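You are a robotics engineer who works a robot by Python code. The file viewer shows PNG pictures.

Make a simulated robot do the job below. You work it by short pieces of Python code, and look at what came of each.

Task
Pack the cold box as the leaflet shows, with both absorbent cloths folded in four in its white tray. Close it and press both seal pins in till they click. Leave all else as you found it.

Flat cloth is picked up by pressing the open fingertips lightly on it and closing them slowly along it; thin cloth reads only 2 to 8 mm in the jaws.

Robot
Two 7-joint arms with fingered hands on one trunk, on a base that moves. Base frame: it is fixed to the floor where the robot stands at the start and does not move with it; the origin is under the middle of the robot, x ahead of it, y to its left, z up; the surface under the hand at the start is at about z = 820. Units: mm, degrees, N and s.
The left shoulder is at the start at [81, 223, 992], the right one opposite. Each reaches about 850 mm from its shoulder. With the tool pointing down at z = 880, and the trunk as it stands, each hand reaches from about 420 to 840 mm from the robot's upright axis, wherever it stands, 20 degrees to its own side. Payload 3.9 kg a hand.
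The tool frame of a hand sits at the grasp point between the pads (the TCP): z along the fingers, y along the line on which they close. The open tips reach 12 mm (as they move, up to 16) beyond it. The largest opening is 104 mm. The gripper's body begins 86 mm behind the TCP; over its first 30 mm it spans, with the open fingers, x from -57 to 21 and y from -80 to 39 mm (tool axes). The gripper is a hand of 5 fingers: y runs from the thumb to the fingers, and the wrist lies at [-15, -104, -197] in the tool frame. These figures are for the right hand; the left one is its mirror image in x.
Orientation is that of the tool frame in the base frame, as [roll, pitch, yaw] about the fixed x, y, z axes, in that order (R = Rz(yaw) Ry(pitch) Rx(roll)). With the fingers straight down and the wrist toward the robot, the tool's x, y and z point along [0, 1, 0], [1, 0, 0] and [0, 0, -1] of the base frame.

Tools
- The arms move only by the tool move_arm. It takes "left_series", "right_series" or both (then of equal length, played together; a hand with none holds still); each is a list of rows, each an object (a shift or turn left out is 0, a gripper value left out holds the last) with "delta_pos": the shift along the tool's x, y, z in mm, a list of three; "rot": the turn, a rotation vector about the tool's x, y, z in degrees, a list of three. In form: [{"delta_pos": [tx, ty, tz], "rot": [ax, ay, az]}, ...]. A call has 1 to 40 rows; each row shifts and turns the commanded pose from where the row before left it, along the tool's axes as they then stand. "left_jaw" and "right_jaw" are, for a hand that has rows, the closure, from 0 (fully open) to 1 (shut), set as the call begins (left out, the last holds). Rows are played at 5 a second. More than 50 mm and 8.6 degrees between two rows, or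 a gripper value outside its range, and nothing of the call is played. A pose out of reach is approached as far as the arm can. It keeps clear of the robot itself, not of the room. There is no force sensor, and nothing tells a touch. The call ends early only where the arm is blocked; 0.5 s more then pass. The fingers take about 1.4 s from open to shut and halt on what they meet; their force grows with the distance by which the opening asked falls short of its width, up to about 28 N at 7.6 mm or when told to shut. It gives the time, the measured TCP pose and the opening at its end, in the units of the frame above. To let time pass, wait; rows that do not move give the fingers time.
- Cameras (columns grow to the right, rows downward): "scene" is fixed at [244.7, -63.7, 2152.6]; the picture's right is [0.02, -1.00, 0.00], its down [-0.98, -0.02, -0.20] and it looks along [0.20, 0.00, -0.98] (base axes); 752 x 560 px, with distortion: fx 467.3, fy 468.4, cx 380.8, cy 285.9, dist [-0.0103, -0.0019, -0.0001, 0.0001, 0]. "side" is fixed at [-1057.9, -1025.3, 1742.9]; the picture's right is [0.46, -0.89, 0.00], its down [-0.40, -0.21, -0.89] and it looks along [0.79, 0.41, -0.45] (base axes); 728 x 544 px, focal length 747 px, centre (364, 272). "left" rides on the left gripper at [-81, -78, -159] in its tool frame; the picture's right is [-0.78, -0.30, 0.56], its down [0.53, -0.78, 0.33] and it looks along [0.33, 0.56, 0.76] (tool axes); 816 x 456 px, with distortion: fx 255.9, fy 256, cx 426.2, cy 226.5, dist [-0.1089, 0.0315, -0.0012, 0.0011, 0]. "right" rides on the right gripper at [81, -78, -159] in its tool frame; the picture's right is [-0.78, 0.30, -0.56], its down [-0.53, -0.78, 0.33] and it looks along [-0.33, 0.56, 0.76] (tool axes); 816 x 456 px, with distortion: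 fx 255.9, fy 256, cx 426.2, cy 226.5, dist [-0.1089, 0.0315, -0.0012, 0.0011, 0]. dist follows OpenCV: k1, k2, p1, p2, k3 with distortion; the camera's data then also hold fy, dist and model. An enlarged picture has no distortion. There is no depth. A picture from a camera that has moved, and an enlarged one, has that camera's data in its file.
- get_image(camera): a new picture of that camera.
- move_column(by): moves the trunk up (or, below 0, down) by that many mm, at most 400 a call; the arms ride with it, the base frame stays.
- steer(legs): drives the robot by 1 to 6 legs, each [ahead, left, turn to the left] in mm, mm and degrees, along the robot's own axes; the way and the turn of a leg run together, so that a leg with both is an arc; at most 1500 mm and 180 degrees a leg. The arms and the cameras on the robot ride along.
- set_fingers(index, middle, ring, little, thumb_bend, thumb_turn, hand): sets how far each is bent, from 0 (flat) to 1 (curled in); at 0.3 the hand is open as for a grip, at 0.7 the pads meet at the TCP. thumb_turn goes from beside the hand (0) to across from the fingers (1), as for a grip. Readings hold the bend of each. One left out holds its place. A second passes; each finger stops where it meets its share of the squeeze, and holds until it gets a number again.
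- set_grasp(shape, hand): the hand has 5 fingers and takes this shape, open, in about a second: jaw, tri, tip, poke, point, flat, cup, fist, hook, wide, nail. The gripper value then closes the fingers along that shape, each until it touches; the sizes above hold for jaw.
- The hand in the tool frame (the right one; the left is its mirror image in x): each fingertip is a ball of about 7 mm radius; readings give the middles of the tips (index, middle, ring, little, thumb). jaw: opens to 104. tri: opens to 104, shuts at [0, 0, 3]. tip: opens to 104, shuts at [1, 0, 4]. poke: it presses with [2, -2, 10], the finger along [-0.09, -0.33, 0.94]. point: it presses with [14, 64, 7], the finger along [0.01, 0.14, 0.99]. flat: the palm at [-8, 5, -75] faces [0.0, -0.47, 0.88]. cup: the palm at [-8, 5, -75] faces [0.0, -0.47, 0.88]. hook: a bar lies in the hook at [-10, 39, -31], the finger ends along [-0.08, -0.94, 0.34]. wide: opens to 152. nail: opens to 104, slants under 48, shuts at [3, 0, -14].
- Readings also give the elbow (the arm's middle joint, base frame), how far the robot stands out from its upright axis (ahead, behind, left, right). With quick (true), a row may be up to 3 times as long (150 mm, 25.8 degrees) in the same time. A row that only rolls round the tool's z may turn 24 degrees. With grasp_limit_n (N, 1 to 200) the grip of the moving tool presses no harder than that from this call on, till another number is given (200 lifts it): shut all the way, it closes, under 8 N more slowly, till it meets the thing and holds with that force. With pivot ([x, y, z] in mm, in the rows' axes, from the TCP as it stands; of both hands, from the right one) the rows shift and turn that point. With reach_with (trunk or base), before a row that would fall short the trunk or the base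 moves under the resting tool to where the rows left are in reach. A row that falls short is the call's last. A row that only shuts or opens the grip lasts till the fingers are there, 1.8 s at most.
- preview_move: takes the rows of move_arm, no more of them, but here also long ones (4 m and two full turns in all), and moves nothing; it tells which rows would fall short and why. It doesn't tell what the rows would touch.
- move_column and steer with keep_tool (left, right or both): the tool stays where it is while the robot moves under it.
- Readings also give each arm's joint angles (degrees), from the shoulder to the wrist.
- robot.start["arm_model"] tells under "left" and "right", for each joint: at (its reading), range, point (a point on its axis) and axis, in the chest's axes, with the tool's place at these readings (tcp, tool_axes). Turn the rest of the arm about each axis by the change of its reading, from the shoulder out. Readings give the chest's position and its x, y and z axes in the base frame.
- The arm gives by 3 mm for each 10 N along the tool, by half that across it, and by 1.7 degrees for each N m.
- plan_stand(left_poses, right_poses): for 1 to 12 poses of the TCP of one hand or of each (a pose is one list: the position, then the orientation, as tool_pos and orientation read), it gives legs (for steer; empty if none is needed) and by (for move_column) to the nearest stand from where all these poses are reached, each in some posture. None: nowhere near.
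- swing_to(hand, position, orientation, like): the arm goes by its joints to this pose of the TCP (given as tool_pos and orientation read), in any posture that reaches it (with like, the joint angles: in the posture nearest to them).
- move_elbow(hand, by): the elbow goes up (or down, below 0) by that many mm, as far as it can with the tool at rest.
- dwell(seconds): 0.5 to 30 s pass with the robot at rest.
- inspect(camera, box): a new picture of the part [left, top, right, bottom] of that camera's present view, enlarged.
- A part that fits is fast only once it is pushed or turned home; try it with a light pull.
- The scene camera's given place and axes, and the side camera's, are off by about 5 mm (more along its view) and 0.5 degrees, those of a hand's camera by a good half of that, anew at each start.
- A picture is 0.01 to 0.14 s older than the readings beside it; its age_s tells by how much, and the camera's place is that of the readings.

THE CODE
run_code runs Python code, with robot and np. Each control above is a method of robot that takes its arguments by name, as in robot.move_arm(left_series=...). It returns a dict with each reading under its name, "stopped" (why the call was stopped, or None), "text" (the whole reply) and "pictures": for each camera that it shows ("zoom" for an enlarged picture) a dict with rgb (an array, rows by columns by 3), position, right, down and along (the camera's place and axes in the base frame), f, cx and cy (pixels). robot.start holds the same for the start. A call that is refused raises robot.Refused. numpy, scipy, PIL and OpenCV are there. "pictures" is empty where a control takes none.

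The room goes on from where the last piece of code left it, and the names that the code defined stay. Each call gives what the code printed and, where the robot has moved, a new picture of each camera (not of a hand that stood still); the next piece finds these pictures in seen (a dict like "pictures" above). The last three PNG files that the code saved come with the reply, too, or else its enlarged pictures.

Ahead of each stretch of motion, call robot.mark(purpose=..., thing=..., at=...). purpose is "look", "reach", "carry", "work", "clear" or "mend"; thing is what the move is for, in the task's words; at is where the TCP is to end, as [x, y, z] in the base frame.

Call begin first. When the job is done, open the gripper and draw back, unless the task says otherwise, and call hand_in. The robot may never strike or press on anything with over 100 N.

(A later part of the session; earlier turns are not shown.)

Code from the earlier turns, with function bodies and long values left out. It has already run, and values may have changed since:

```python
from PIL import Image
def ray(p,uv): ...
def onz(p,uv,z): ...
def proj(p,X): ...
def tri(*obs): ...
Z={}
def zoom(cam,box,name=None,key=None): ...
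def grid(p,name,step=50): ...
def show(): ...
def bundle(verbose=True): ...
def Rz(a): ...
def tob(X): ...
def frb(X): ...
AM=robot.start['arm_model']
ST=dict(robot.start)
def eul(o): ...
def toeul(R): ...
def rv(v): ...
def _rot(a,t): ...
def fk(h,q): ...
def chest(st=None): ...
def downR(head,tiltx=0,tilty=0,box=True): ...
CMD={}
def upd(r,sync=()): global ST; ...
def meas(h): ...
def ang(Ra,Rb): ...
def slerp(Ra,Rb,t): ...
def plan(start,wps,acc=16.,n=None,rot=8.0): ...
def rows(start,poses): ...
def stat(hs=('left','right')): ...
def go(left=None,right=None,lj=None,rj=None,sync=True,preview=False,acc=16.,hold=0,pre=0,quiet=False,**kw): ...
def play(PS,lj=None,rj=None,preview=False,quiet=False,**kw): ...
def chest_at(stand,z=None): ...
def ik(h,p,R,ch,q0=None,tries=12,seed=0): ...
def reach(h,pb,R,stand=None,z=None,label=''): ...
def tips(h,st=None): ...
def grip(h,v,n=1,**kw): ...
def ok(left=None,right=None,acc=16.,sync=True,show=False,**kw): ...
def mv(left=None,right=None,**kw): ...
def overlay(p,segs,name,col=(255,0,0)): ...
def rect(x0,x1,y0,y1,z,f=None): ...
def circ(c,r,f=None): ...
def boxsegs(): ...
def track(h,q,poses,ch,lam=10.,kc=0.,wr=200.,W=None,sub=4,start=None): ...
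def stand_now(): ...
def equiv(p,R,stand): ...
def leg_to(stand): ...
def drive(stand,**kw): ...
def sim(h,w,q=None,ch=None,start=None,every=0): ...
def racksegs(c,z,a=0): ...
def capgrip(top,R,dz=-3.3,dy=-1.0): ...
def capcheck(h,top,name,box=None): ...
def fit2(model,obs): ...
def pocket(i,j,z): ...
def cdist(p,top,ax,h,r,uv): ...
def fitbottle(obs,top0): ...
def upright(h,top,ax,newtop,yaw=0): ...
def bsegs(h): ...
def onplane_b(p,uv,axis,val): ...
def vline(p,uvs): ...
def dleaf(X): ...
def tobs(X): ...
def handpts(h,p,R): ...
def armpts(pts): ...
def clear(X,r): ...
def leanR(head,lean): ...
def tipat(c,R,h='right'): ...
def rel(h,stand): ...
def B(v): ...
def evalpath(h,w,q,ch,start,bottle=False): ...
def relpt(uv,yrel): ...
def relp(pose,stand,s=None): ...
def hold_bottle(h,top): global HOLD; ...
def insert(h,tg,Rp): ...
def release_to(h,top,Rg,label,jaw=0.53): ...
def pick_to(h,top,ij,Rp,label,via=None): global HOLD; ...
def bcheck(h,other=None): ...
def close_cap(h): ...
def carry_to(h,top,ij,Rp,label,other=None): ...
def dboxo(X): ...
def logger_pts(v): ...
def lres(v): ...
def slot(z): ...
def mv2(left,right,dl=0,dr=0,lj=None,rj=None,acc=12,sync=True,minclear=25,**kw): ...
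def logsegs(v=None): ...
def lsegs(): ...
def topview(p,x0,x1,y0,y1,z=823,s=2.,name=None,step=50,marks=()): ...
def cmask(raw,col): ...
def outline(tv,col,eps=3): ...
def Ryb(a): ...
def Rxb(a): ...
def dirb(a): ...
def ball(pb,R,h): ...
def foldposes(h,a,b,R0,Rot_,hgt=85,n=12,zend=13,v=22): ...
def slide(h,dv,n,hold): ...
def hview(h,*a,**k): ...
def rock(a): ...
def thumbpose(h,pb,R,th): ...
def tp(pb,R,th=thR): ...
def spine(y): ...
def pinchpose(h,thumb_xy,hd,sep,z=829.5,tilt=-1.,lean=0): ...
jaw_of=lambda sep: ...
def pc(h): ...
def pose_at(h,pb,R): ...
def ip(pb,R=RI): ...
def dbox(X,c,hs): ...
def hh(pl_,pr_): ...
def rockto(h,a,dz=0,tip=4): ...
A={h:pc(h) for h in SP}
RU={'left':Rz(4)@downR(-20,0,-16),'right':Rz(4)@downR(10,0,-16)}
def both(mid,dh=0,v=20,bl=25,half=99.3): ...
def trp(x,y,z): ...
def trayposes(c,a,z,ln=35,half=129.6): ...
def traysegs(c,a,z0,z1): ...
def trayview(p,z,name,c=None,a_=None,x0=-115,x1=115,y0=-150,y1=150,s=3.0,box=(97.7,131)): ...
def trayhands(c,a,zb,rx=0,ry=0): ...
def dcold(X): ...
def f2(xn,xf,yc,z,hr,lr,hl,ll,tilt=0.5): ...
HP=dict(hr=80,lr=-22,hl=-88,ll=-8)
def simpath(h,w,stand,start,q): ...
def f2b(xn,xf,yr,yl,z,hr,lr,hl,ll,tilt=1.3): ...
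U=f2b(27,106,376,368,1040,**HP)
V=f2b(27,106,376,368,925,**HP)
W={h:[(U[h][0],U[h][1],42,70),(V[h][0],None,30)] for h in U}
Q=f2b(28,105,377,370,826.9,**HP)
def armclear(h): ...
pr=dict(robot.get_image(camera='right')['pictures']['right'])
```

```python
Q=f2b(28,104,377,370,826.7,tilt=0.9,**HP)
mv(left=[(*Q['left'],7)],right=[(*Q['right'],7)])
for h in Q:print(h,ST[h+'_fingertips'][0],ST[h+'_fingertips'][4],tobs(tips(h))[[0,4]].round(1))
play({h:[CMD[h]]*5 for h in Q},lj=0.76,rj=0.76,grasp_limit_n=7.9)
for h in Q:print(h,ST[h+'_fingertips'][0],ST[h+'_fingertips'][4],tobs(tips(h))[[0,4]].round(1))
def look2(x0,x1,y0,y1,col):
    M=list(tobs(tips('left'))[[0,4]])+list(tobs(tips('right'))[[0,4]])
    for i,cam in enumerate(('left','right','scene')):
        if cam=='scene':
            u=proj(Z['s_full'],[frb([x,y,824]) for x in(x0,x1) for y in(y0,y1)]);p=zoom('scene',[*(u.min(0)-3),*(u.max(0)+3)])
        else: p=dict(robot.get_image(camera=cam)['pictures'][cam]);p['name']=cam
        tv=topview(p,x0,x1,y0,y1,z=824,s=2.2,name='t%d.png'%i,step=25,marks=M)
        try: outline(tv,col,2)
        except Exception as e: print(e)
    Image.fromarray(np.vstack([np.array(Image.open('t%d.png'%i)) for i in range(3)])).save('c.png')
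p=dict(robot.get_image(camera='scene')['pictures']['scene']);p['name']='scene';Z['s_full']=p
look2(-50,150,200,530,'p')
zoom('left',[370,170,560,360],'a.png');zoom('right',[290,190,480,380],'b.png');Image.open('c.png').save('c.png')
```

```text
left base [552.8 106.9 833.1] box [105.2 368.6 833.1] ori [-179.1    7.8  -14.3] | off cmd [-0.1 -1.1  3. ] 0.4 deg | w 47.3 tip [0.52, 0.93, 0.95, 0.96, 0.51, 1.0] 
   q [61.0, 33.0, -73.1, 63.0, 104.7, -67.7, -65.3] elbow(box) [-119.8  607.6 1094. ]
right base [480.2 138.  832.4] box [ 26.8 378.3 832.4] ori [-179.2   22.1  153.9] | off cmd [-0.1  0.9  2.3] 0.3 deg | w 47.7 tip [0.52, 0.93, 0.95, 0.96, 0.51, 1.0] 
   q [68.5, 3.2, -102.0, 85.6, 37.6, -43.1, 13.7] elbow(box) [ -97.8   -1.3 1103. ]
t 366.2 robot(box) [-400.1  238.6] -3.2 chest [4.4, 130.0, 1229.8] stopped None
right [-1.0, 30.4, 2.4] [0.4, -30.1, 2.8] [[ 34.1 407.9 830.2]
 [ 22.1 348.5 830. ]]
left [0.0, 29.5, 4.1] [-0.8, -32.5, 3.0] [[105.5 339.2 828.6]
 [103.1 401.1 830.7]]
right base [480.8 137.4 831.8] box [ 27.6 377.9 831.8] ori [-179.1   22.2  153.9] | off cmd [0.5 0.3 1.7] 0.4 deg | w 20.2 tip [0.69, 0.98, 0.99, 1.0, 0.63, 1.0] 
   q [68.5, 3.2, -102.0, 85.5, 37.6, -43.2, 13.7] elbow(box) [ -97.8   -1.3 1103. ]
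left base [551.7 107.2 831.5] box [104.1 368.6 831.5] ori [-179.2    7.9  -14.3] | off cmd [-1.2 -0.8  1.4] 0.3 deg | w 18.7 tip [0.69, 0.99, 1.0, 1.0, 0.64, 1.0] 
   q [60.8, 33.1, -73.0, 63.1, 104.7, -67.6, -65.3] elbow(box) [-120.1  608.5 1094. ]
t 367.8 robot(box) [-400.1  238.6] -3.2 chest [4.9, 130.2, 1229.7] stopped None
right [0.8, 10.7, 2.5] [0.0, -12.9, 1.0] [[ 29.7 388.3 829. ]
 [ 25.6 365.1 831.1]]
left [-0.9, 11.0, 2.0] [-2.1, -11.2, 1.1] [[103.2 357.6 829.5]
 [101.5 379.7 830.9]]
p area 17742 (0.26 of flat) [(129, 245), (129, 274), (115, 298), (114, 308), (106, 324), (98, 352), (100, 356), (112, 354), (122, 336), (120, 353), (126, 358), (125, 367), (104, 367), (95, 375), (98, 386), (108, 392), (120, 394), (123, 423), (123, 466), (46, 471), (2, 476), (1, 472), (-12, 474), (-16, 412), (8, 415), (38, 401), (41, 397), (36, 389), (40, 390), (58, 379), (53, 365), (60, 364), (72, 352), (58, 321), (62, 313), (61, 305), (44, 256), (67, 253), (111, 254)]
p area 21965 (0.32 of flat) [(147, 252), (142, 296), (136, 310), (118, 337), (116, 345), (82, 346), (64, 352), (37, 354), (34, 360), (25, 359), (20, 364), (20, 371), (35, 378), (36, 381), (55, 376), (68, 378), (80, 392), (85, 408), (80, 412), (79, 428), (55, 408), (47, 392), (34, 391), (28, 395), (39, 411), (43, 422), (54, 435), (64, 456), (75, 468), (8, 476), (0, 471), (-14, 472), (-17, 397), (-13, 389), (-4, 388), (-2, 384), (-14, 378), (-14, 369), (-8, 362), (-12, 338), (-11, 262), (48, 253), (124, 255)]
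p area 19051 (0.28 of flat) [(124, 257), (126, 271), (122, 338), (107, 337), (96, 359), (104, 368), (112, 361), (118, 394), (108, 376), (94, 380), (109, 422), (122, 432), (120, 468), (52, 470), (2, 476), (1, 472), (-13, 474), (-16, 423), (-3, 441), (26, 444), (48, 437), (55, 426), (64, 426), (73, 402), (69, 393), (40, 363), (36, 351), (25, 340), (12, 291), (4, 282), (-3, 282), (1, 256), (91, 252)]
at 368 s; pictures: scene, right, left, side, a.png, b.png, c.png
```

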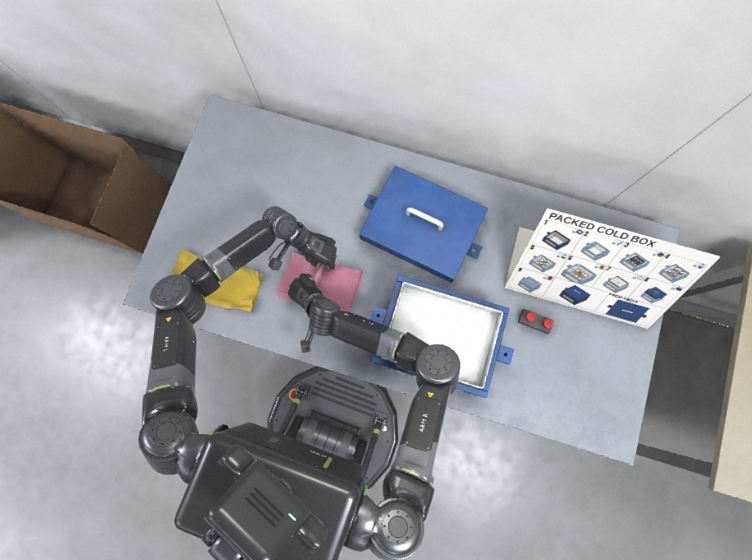

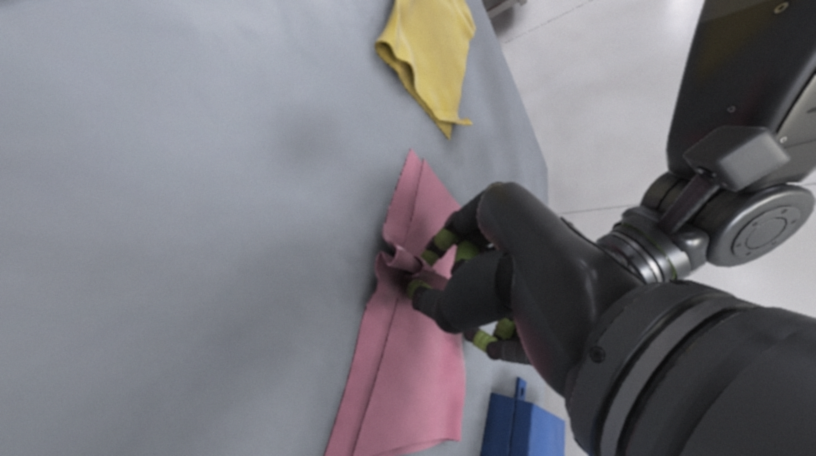

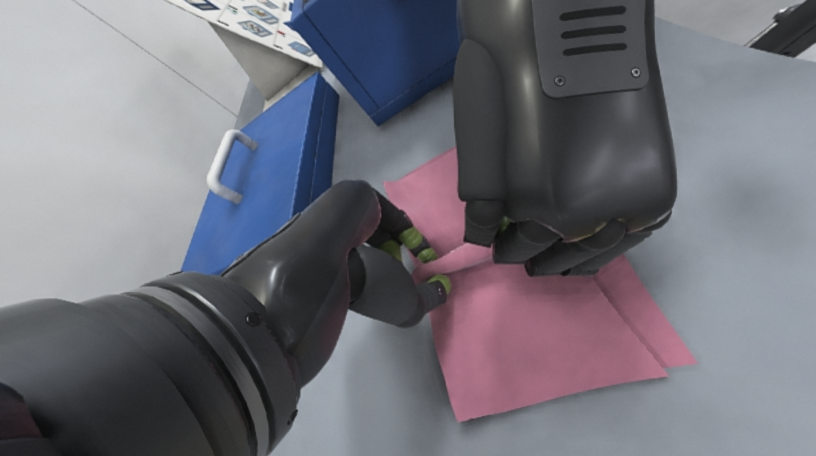

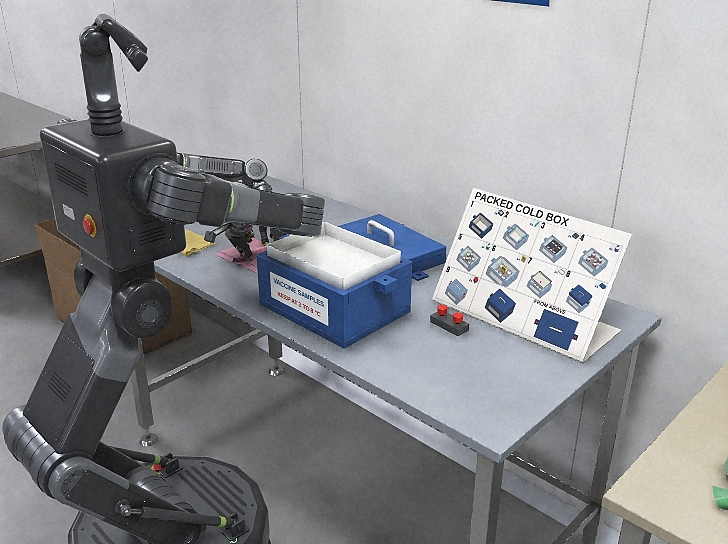

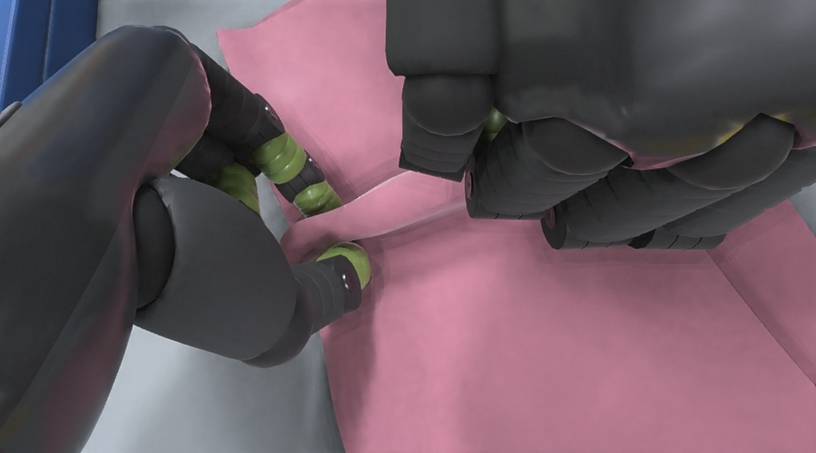

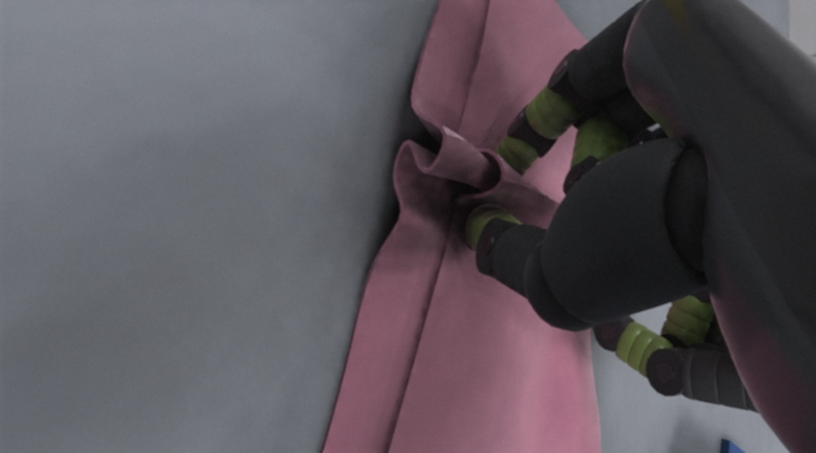

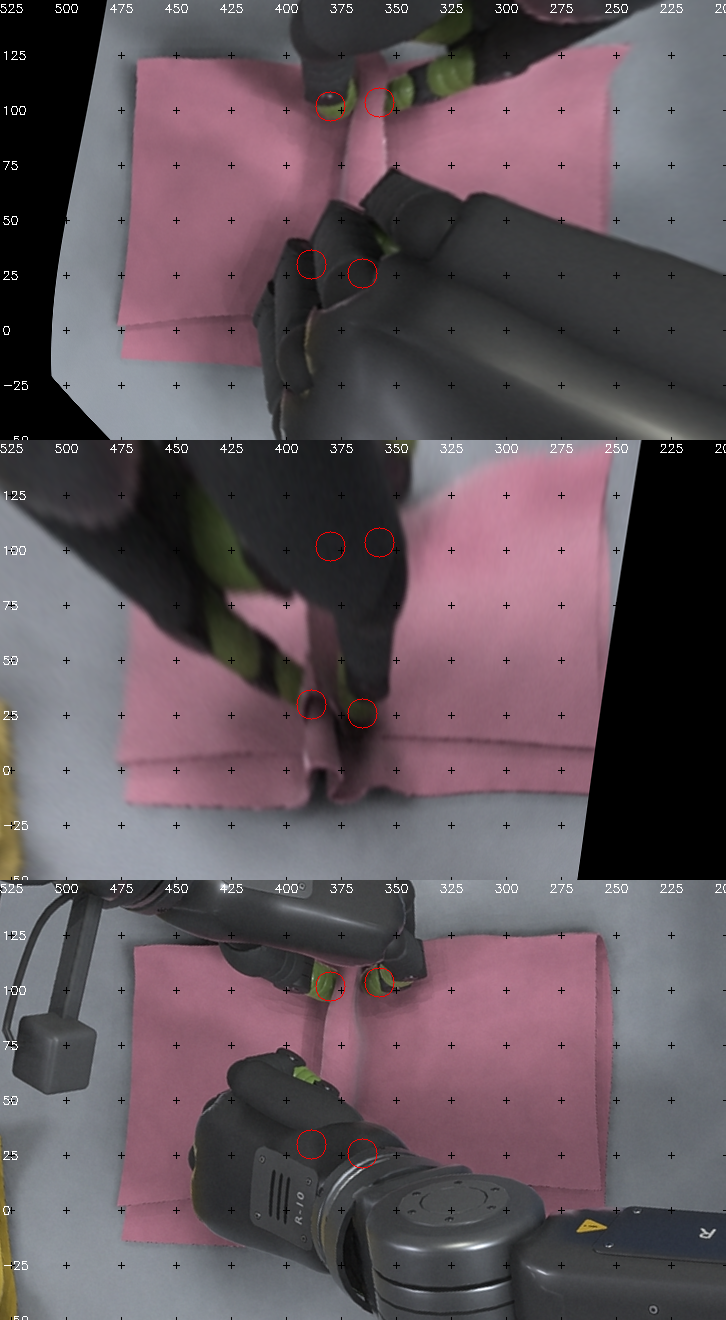

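```python
play({h:[CMD[h]]*3 for h in Q},lj=1.0,rj=1.0,grasp_limit_n=9)
for h in Q:print(h,ST[h+'_fingertips'][0],ST[h+'_fingertips'][4],tobs(tips(h))[[0,4]].round(1))
zoom('left',[395,235,495,315],'a.png');zoom('right',[360,225,460,315],'b.png');
```

```text
right base [481.  137.8 832.3] box [ 27.7 378.3 832.3] ori [-179.2   22.2  153.9] | off cmd [0.7 0.7 2.2] 0.4 deg | w 9.7 tip [0.7, 1.0, 1.0, 1.0, 0.67, 1.0] 
   q [68.5, 3.2, -102.0, 85.6, 37.6, -43.2, 13.7] elbow(box) [ -97.8   -1.3 1103. ]
left base [552.  107.4 831.4] box [104.3 368.8 831.4] ori [-179.2    7.9  -14.3] | off cmd [-0.9 -0.6  1.3] 0.3 deg | w 14.1 tip [0.7, 1.0, 1.0, 1.0, 0.65, 1.0] 
   q [60.8, 33.1, -73.0, 63.1, 104.7, -67.6, -65.3] elbow(box) [-120.1  608.5 1094. ]
t 368.9 robot(box) [-400.1  238.6] -3.2 chest [5.0, 130.3, 1229.8] stopped None
right [1.0, 6.3, 2.5] [-0.3, -9.3, 3.0] [[ 28.8 384.5 829.5]
 [ 27.4 368.9 829.8]]
left [-0.7, 8.0, 0.8] [-1.9, -9.7, 0.9] [[103.8 360.8 830.6]
 [102.  378.5 830.9]]
at 369 s; pictures: scene, right, left, side, a.png, b.png
```

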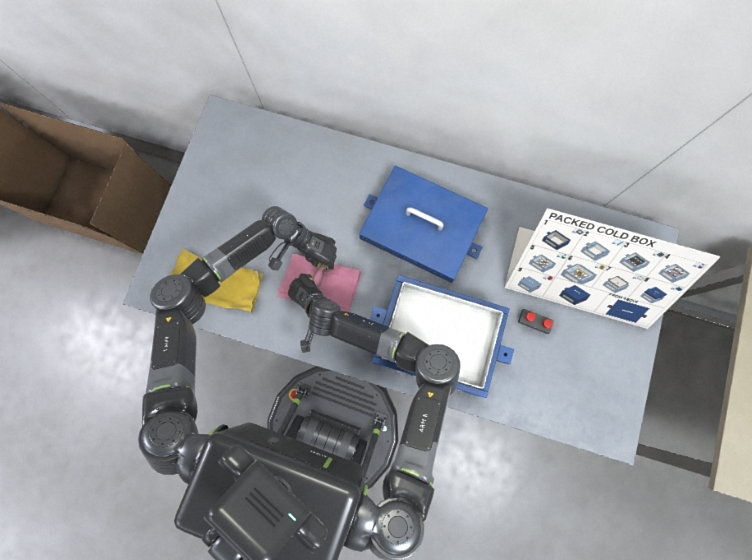

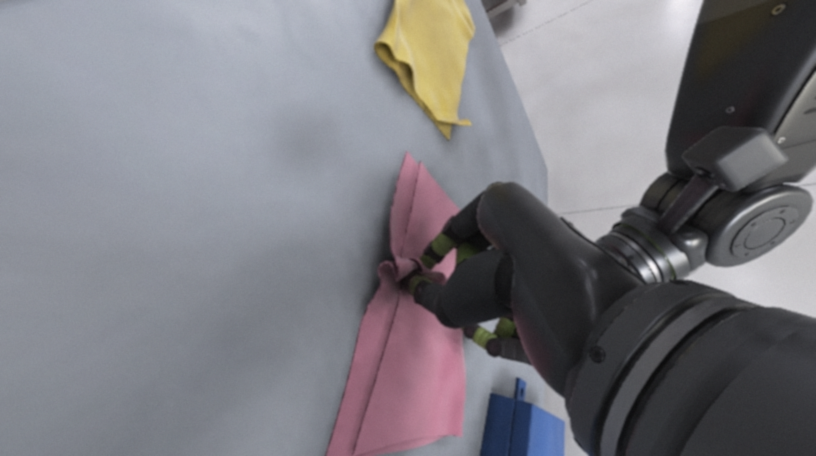

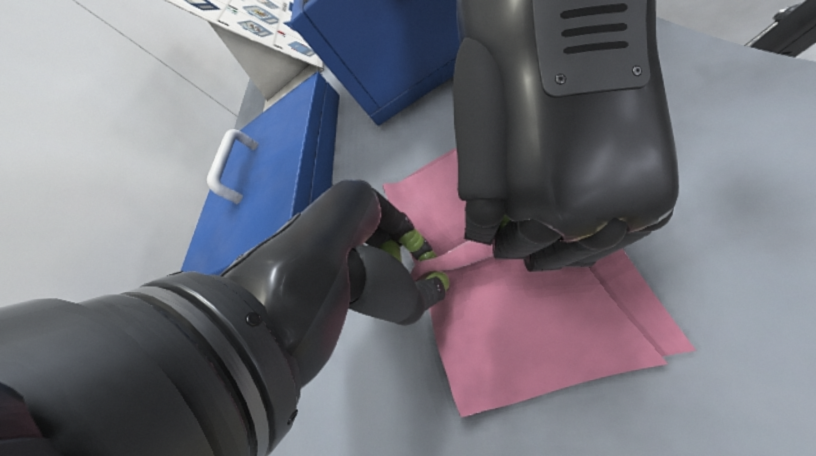

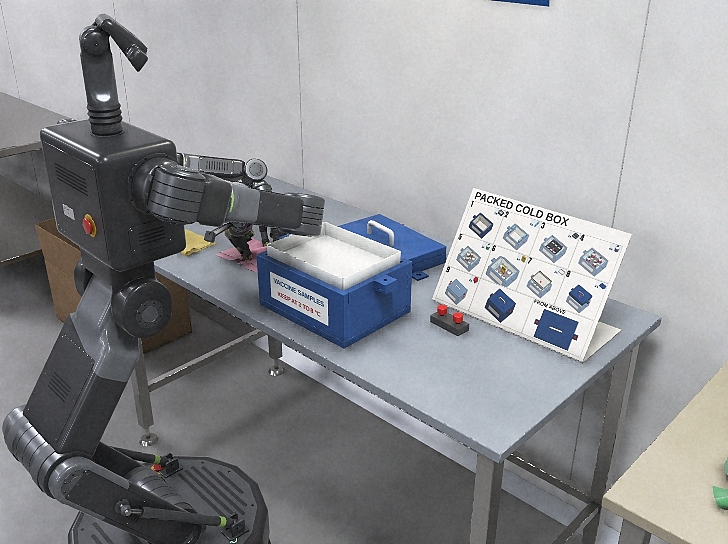

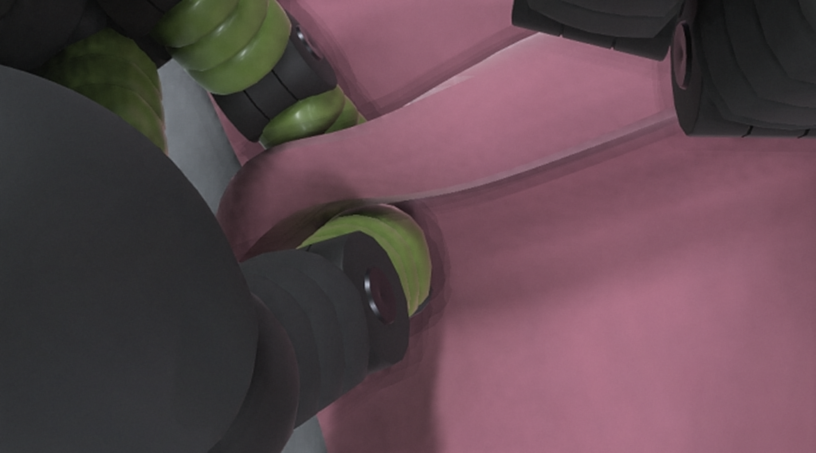

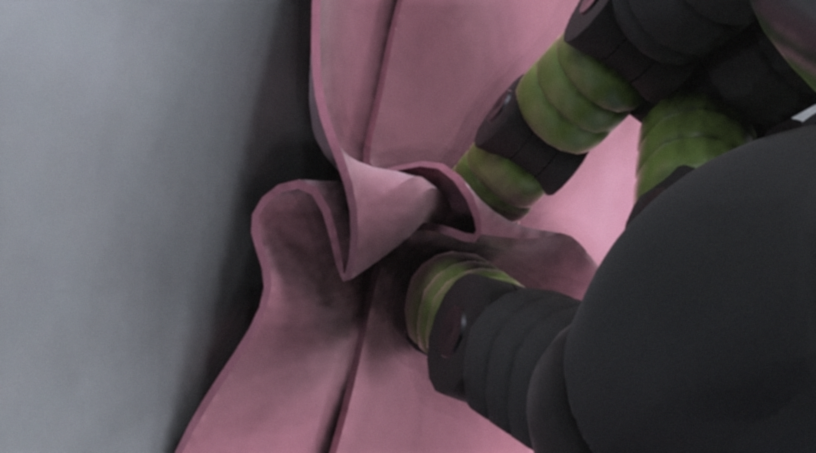

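```python
def setpair():
    global A,RU,AM
    A={h:pc(h) for h in('left','right')};RU={h:meas(h)[1] for h in A};AM=(A['left']+A['right'])/2;print(A)
def pair(mid,dh=0,v=20,bl=25,spread=1.5):
    o={}
    for h in A:
        d=A[h]-AM;d[2]=0;d=Rz(dh)@d*(1+spread/2/np.linalg.norm(d));R=Rz(dh)@RU[h];o[h]=(pose_at(h,np.array(mid,float)+d,R),R,v,bl)
    return o
def runpair(PW,acc=8,check=True,**kw):
    if check:
        for h in A:simpath(h,[w[h] for w in PW],tuple(stand_now()),meas(h),ST[h+'_joint angles'])
    return mv(left=[w['left'] for w in PW],right=[w['right'] for w in PW],acc=acc,**kw)
setpair()
PW=[pair(AM+[0,0,60],1,14,20),pair(AM+[-5,-5,175],4,24,50),pair((35,300,1110),5,28)]
robot.mark(purpose='work',thing='pink absorbent cloth (second fold)',at=[float(x) for x in PW[-1]['right'][0]])
runpair(PW,hold=1)
for h in Q:print(h,ST[h+'_fingertips'][0],ST[h+'_fingertips'][4])
zoom('side',[215,135,345,265],'a.png');
```

```text
{'left': array([102.9, 369.7, 830.7]), 'right': array([ 28.1, 376.7, 829.6])}
   left n 16 hand-box 150 arm-box 272 err 0.0 margins [ 85.  56.  74.  59.  56.  35. 108.] end q [ 85.  35. -69.  85. 108. -80. -27.] elb [ -89.  619. 1213.]
   right n 16 hand-box 69 arm-box 34 err 0.1 margins [ 73.  26.  45.  32.  88.  55. 159.] end q [ 97.  20. -84. 112.  76. -60.   3.] elb [ -97.  -95. 1274.]
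left base [ 504.5   47.6 1110. ] box [  75.3  298.2 1110. ] ori [-179.     8.    -9.2] | off cmd [ 0.2 -1.  -0.7] 0.2 deg | w 8.6 tip [0.7, 1.0, 1.0, 1.0, 0.67, 1.0] 
   q [86.4, 35.1, -69.5, 85.4, 108.9, -79.7, -27.1] elbow(box) [ -91.3  616.9 1216. ]
right base [ 428.7   72.2 1110.6] box [  -4.4  300.8 1110.6] ori [-179.3   22.1  158.9] | off cmd [-0.7 -0.9 -2.1] 0.1 deg | w 9.7 tip [0.7, 1.0, 1.0, 1.0, 0.67, 1.0] 
   q [98.1, 20.2, -84.4, 112.7, 75.4, -60.2, 3.6] elbow(box) [ -94.1  -97.  1273. ]
t 372.7 robot(box) [-400.1  238.6] -3.2 chest [5.5, 129.3, 1229.4] stopped None
right [2.1, 6.9, 3.8] [-0.3, -9.3, 3.0]
left [-1.9, 7.1, 3.2] [-2.4, -9.5, 1.8]
at 373 s; pictures: scene, right, left, side, a.png
```

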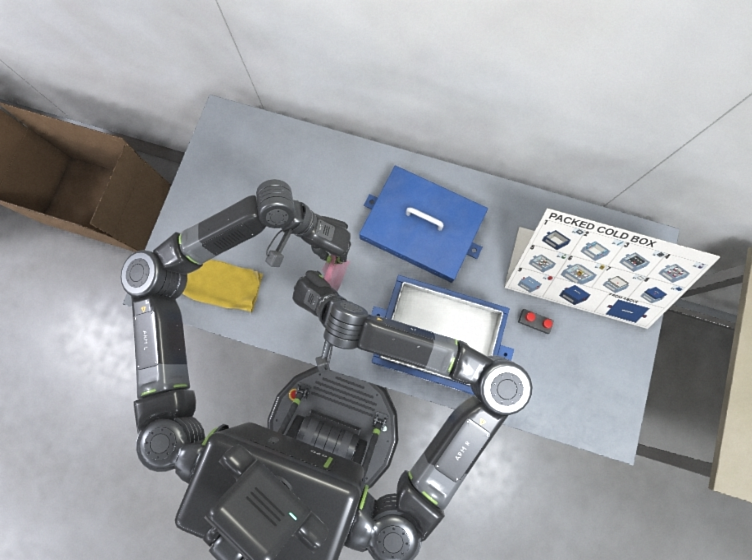

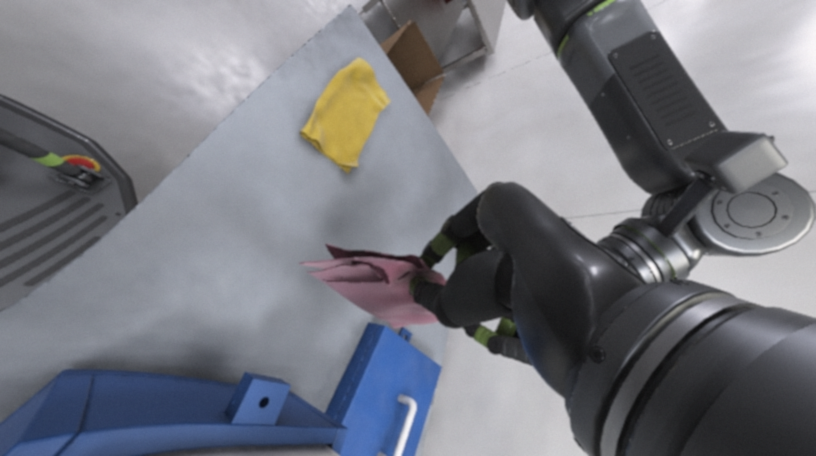

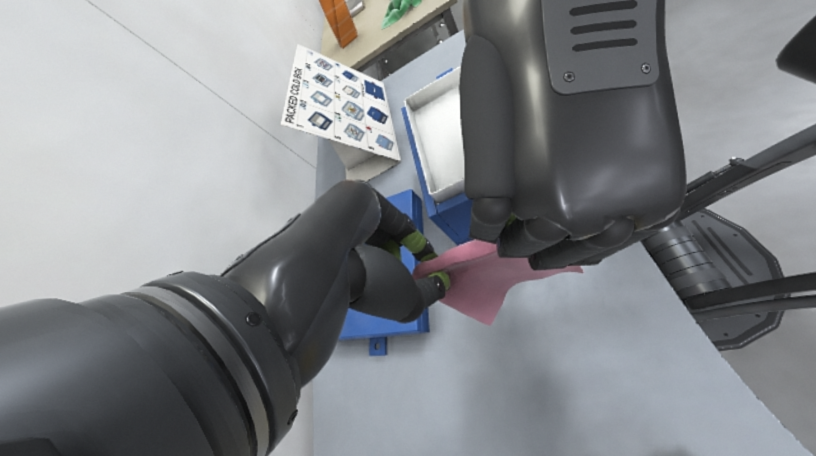

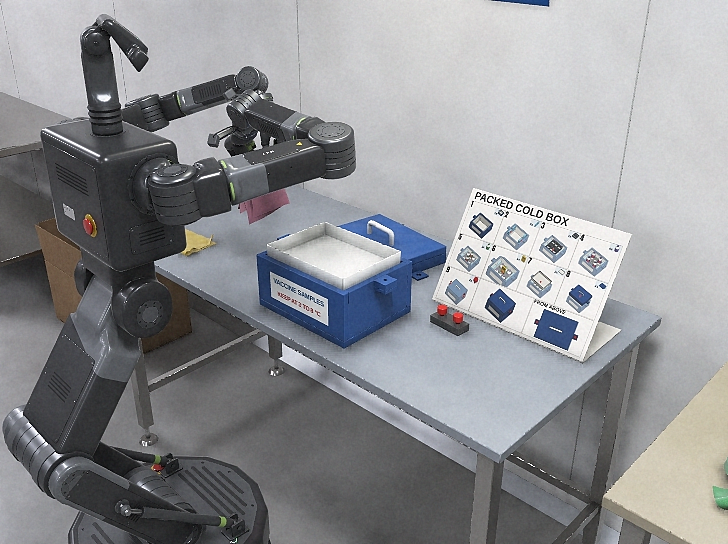

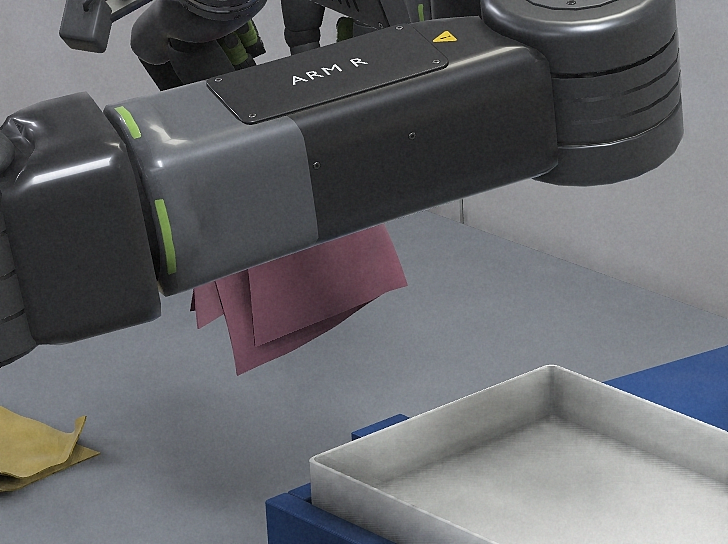

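```python
ps=zoom('side',[215,135,345,265],None,'sdP');pr=zoom('right',[280,215,460,345],'a.png','rP');pl=zoom('left',[420,220,600,340],'b.png','lP')
```

```text
at 373 s; pictures: a.png, b.png
```

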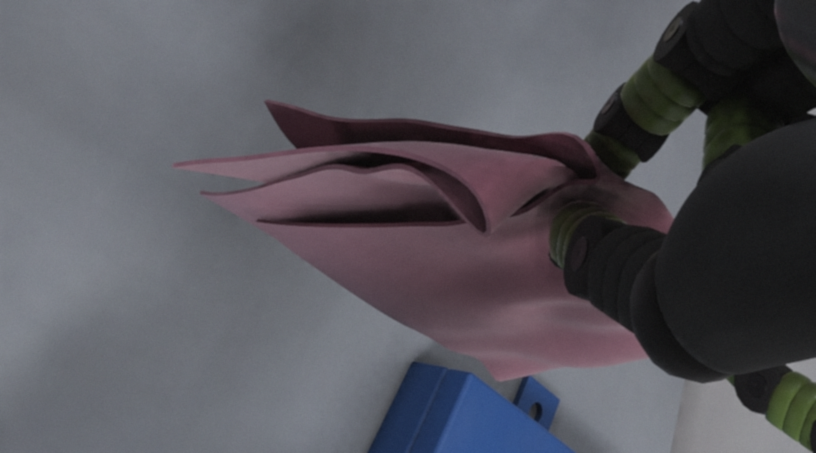

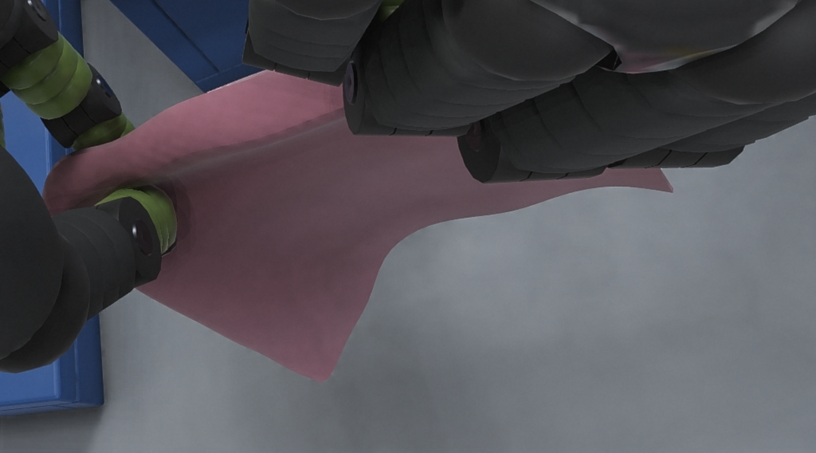

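```python
for nm,o in(('R inner near',[(ps,(237,376)),(pr,(201,193))]),('R outer near',[(ps,(255,346)),(pr,(258,220))]),('R far',[(ps,(408,286)),(pr,(499,381))]),('L inner near',[(ps,(198,329)),(pr,(173,166))]),('L outer near',[(ps,(191,309)),(pr,(265,101))]),('L outer near2',[(pl,(673,191)),(pr,(265,101))])):
    X,e=tri(*o);print(nm,tob(X),e)
print(onplane_b(pl,(325,381),2,1000),onplane_b(pl,(325,381),2,1010))
```

```text
R inner near [-20.5 293.9 968.2] [0. 0.]
R outer near [ -8.  290.4 985.6] [0.4 0.4]
R far [106.9 274.7 997.2] [0.5 0.5]
L inner near [ -52.   287.6 1011.3] [0.4 0.4]
L outer near [ -37.7  314.  1012.7] [0.5 0.5]
L outer near2 [ -38.3  314.6 1012.3] [0.4 0.4]
[  66.5  334.1 1000. ] [  64.5  335.3 1010. ]
at 373 s; pictures: none, as the robot has not moved
```

```python
PW=[pair((62,325,990),5,28,25),pair((64,372,945),5,16),pair((65,435,885),5,15),pair((65,478,840),5,11,8)]
robot.mark(purpose='mend',thing='pink absorbent cloth (lay it down to reopen the skewed fold)',at=[float(x) for x in PW[-1]['right'][0]])
for h in A:simpath(h,[w[h] for w in PW],tuple(stand_now()),meas(h),ST[h+'_joint angles'])
print(ok([w['left'] for w in PW],[w['right'] for w in PW],show=True))
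```

```text
left n 22 hand-box 126 arm-box 305 err 0.1 margins [ 85.  58.  74.  59.  54.  36. 100.] end q [ 60.  44. -71.  62. 110. -70. -72.] elb [-147.  664. 1109.]
   right n 22 hand-box 103 arm-box 57 err 0.1 margins [ 73.   9.  45.  32.  89.  56. 166.] end q [  68.  -14. -102.   66.   48.  -40.    3.] elb [-107.   98. 1111.]
PREVIEW 21 rows: every row is in reach
left fingertips at the last pose, as now bent (base frame): [[581.0, 204.0, 839.0], [600.0, 209.0, 899.0], [618.0, 208.0, 904.0], [631.0, 208.0, 908.0], [583.0, 220.0, 841.0]]
right fingertips at the last pose, as now bent (base frame): [[510.0, 243.0, 839.0], [494.0, 240.0, 900.0], [506.0, 234.0, 913.0], [514.0, 228.0, 922.0], [506.0, 227.0, 841.0]]
True
at 373 s; pictures: scene, side
```

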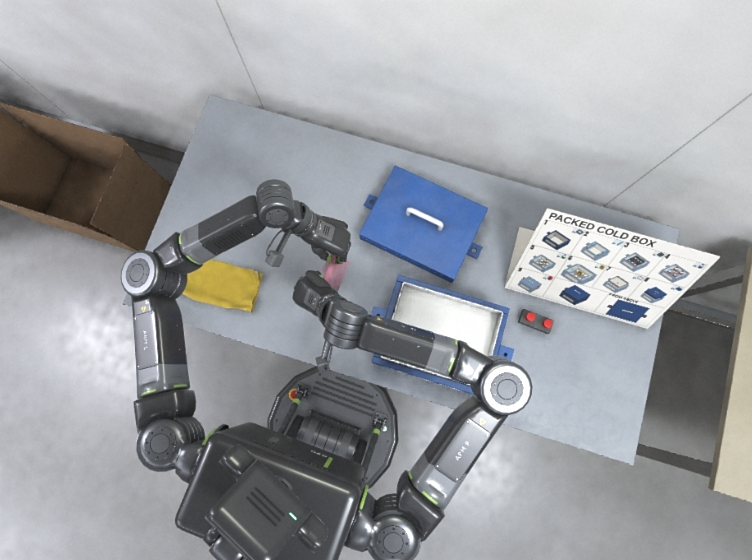

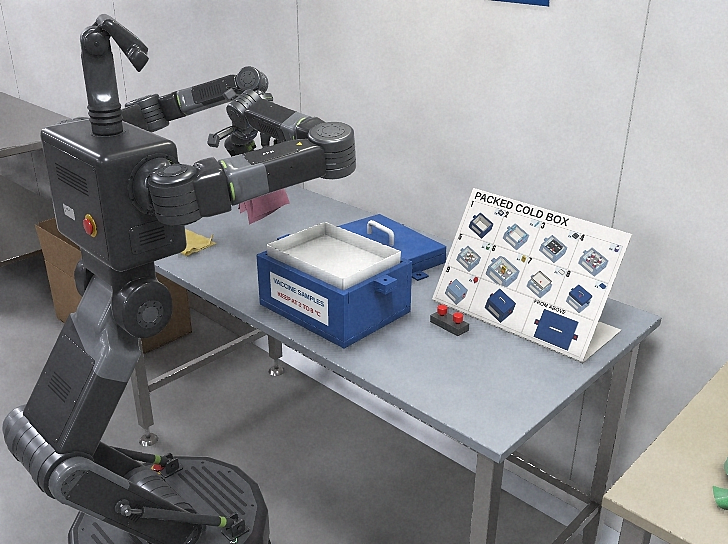

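```python
robot.mark(purpose='mend',thing='pink absorbent cloth',at=[float(v) for v in PW[-1]['right'][0]])
r=runpair(PW)
print(pc('left'),pc('right'))
Z['s_full']=dict(robot.get_image(camera='scene')['pictures']['scene']);Z['s_full']['name']='scene'
look2(-20,160,290,520,'p')
```

```text
left n 22 hand-box 126 arm-box 305 err 0.1 margins [ 85.  58.  74.  59.  54.  36. 100.] end q [ 60.  44. -71.  62. 110. -70. -72.] elb [-147.  664. 1109.]
   right n 22 hand-box 103 arm-box 57 err 0.1 margins [ 73.   9.  45.  32.  89.  56. 166.] end q [  68.  -14. -102.   66.   48.  -40.    3.] elb [-107.   98. 1111.]
left base [583.8 210.7 841.9] box [106.2 476.9 841.9] ori [-179.1    8.    -9.2] | off cmd [ 0.3  0.  -0.3] 0.2 deg | w 8.6 tip [0.7, 1.0, 1.0, 1.0, 0.67, 1.0] 
   q [60.0, 43.8, -70.6, 62.1, 109.4, -70.9, -71.6] elbow(box) [-149.7  660.4 1109. ]
right base [508.  235.3 843.1] box [ 26.5 479.5 843.1] ori [-179.1   22.1  158.9] | off cmd [ 0.1 -0.1 -0.4] 0.1 deg | w 9.7 tip [0.7, 1.0, 1.0, 1.0, 0.67, 1.0] 
   q [62.2, -12.9, -92.4, 66.7, 43.0, -45.1, -4.1] elbow(box) [-119.4   91.4 1080. ]
t 378.3 robot(box) [-400.1  238.6] -3.2 chest [5.7, 131.3, 1230.1] stopped None
[103.6 477.8 839.7] [ 26.8 478.2 839.6]
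p area 7074 (0.10 of flat) [(143, 368), (145, 376), (125, 408), (122, 420), (116, 428), (105, 454), (108, 458), (127, 458), (132, 465), (131, 469), (116, 468), (101, 471), (99, 482), (56, 480), (58, 473), (53, 466), (71, 455), (74, 449), (60, 416), (64, 410), (64, 398), (51, 359), (77, 361), (128, 373)]
p area 17817 (0.26 of flat) [(158, 377), (153, 408), (146, 425), (142, 466), (99, 460), (82, 466), (50, 466), (34, 474), (35, 484), (46, 491), (83, 494), (87, 499), (71, 501), (60, 498), (56, 500), (34, 500), (-18, 475), (-20, 400), (3, 398), (11, 356), (42, 354), (133, 376)]
p area 13336 (0.20 of flat) [(13, 348), (98, 363), (142, 378), (134, 422), (127, 447), (121, 456), (112, 455), (106, 460), (100, 471), (102, 478), (118, 477), (119, 489), (113, 485), (56, 490), (45, 480), (42, 468), (33, 458), (24, 438), (17, 400), (10, 392), (5, 390)]
at 378 s; pictures: scene, right, left, side, t1.png, t2.png, c.png
```

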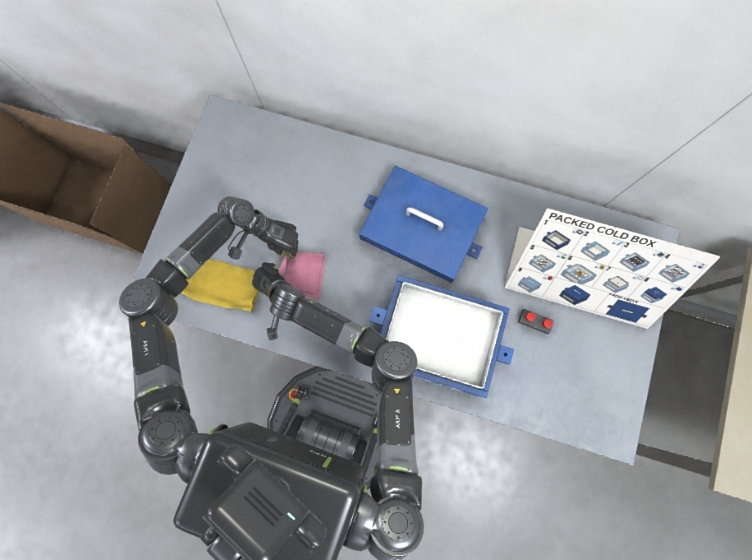

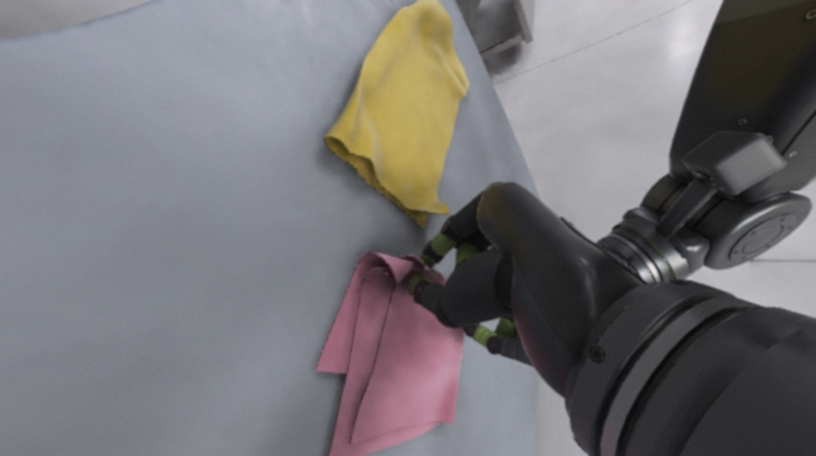

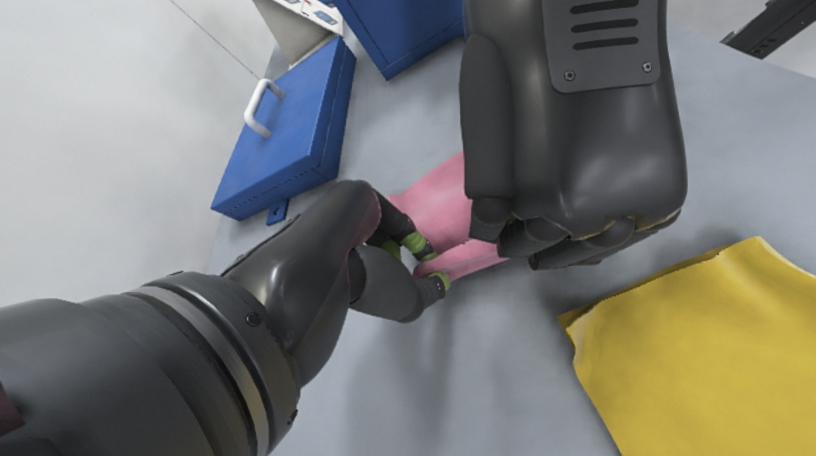

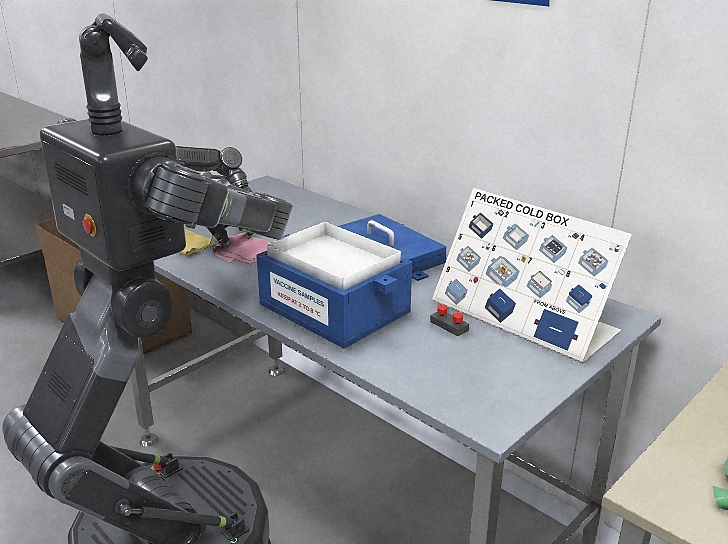

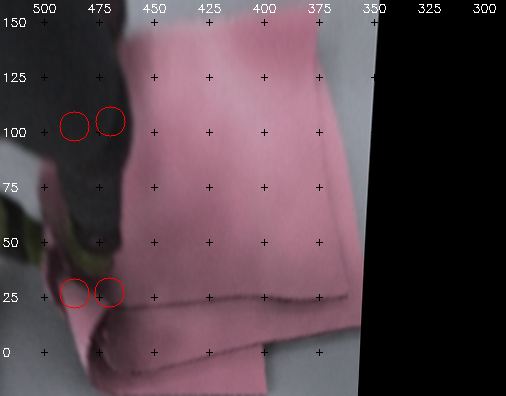

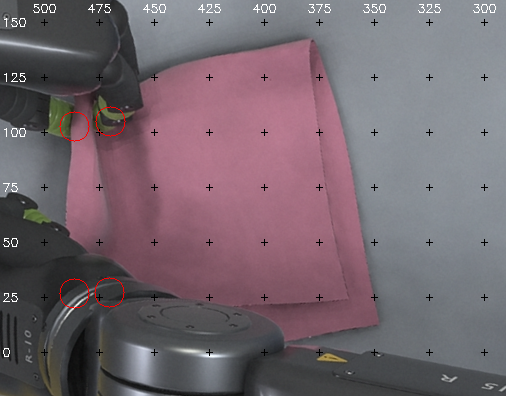

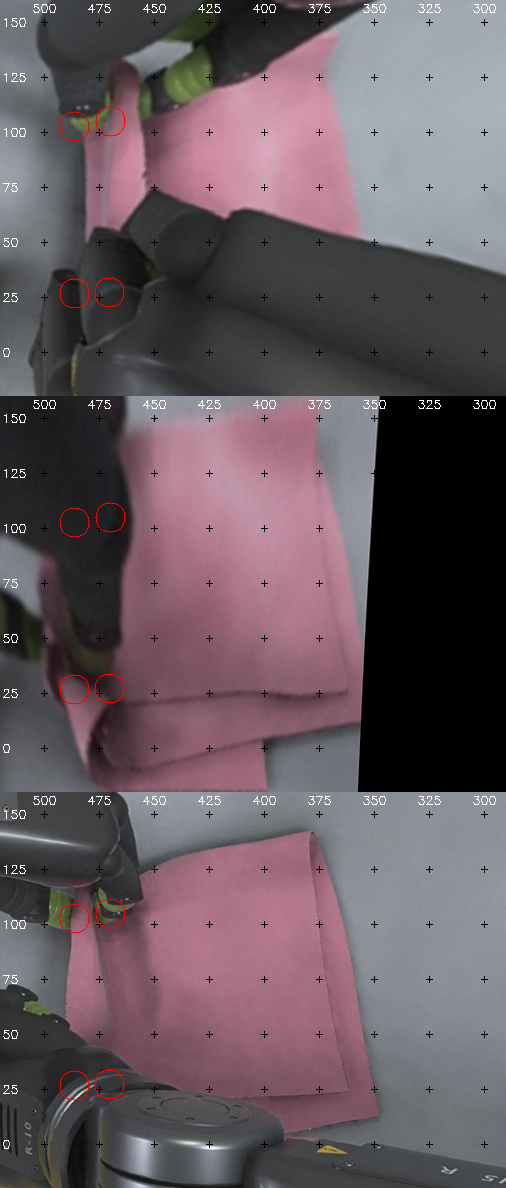

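```python
stat()
p=zoom('scene',[150,225,345,330],'a.png')
```

```text
left base [583.8 210.7 841.9] box [106.2 476.9 841.9] ori [-179.1    8.    -9.2] | off cmd [ 0.3  0.  -0.3] 0.2 deg | w 8.6 tip [0.7, 1.0, 1.0, 1.0, 0.67, 1.0] 
   q [60.0, 43.8, -70.6, 62.1, 109.4, -70.9, -71.6] elbow(box) [-149.7  660.4 1109. ]
right base [508.  235.3 843.1] box [ 26.5 479.5 843.1] ori [-179.1   22.1  158.9] | off cmd [ 0.1 -0.1 -0.4] 0.1 deg | w 9.7 tip [0.7, 1.0, 1.0, 1.0, 0.67, 1.0] 
   q [62.2, -12.9, -92.4, 66.7, 43.0, -45.1, -4.1] elbow(box) [-119.4   91.4 1080. ]
t 378.3 robot(box) [-400.1  238.6] -3.2 chest [5.7, 131.3, 1230.1] stopped None
at 378 s; pictures: a.png
```

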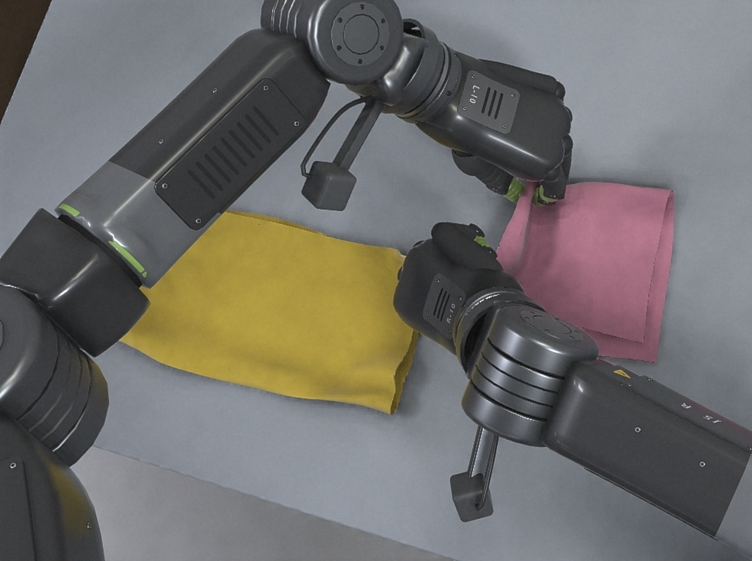

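```python
HP=dict(hr=80,lr=-22,hl=-88,ll=-8)
SY=(-470,560,0)
for h in('left','right'):
    P_=f2b(-78,12,655,655,826.7,tilt=0.9,**HP)[h]
    reach(h,tob(P_[0]),P_[1],SY)
pl,Rl=meas('left');pr,Rr=meas('right')
robot.mark(purpose='clear',thing='pink absorbent cloth',at=[float(v) for v in pr+[0,0,75]])
r=mv(left=[(pl+[0,0,6],None,3,2),(pl+[0,0,75],None,25)],right=[(pr+[0,0,6],None,3,2),(pr+[0,0,75],None,25)],lj=jaw_of(50),rj=jaw_of(50),pre=3)
Z['s_full']=dict(robot.get_image(camera='scene')['pictures']['scene']);Z['s_full']['name']='scene'
look2(-50,170,300,530,'p')
```

```text
left 11 q [ 66.  29. -86.  66. 110. -60. -61.] elbow [-187.  924. 1110.] wrist [  52.  758. 1025.] wrist/chest [ 549.  198. -205.] ez [ 982. 1235.]
 right 11 q [ 55.  16. -89. 100.  29. -53.   7.] elbow [-198.  267. 1046.] wrist [-156.  566. 1020.] wrist/chest [ 342.    6. -210.] ez [ 918. 1046.]
left base [583.8 211.3 916.6] box [106.  477.5 916.6] ori [-179.     7.9   -9.2] | off cmd [ 0.   0.6 -0.3] 0.1 deg | w 36.3 tip [0.56, 0.93, 0.95, 0.97, 0.56, 1.0] 
   q [66.7, 48.2, -70.5, 70.2, 110.5, -75.4, -63.8] elbow(box) [-151.8  678.5 1141. ]
right base [507.9 236.4 918.1] box [ 26.1 480.5 918.1] ori [-179.1   22.1  158.9] | off cmd [-0.1  1.1  0. ] 0.0 deg | w 35.9 tip [0.56, 0.93, 0.95, 0.96, 0.56, 1.0] 
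   q [68.8, -11.8, -87.3, 74.5, 47.2, -53.8, -3.1] elbow(box) [-101.7   84.  1112. ]
t 381.3 robot(box) [-400.1  238.6] -3.2 chest [6.0, 131.6, 1228.6] stopped None
p area 8710 (0.13 of flat) [(136, 358), (137, 390), (132, 404), (133, 418), (123, 448), (128, 466), (123, 477), (125, 491), (98, 496), (26, 499), (37, 490), (37, 478), (65, 466), (63, 447), (90, 428), (76, 388), (67, 371), (73, 356), (87, 355), (122, 362)]
p area 21546 (0.32 of flat) [(144, 365), (142, 405), (135, 449), (131, 458), (135, 467), (133, 472), (118, 472), (112, 483), (123, 499), (19, 508), (10, 501), (-12, 496), (-17, 482), (-21, 402), (1, 399), (6, 348), (74, 354)]
p area 14639 (0.22 of flat) [(12, 348), (90, 355), (136, 365), (132, 427), (122, 454), (123, 470), (118, 475), (119, 481), (128, 485), (127, 496), (100, 501), (57, 502), (36, 461), (28, 422), (22, 414), (14, 412), (16, 392)]
at 381 s; pictures: scene, right, left, side, t1.png, t2.png, c.png
```

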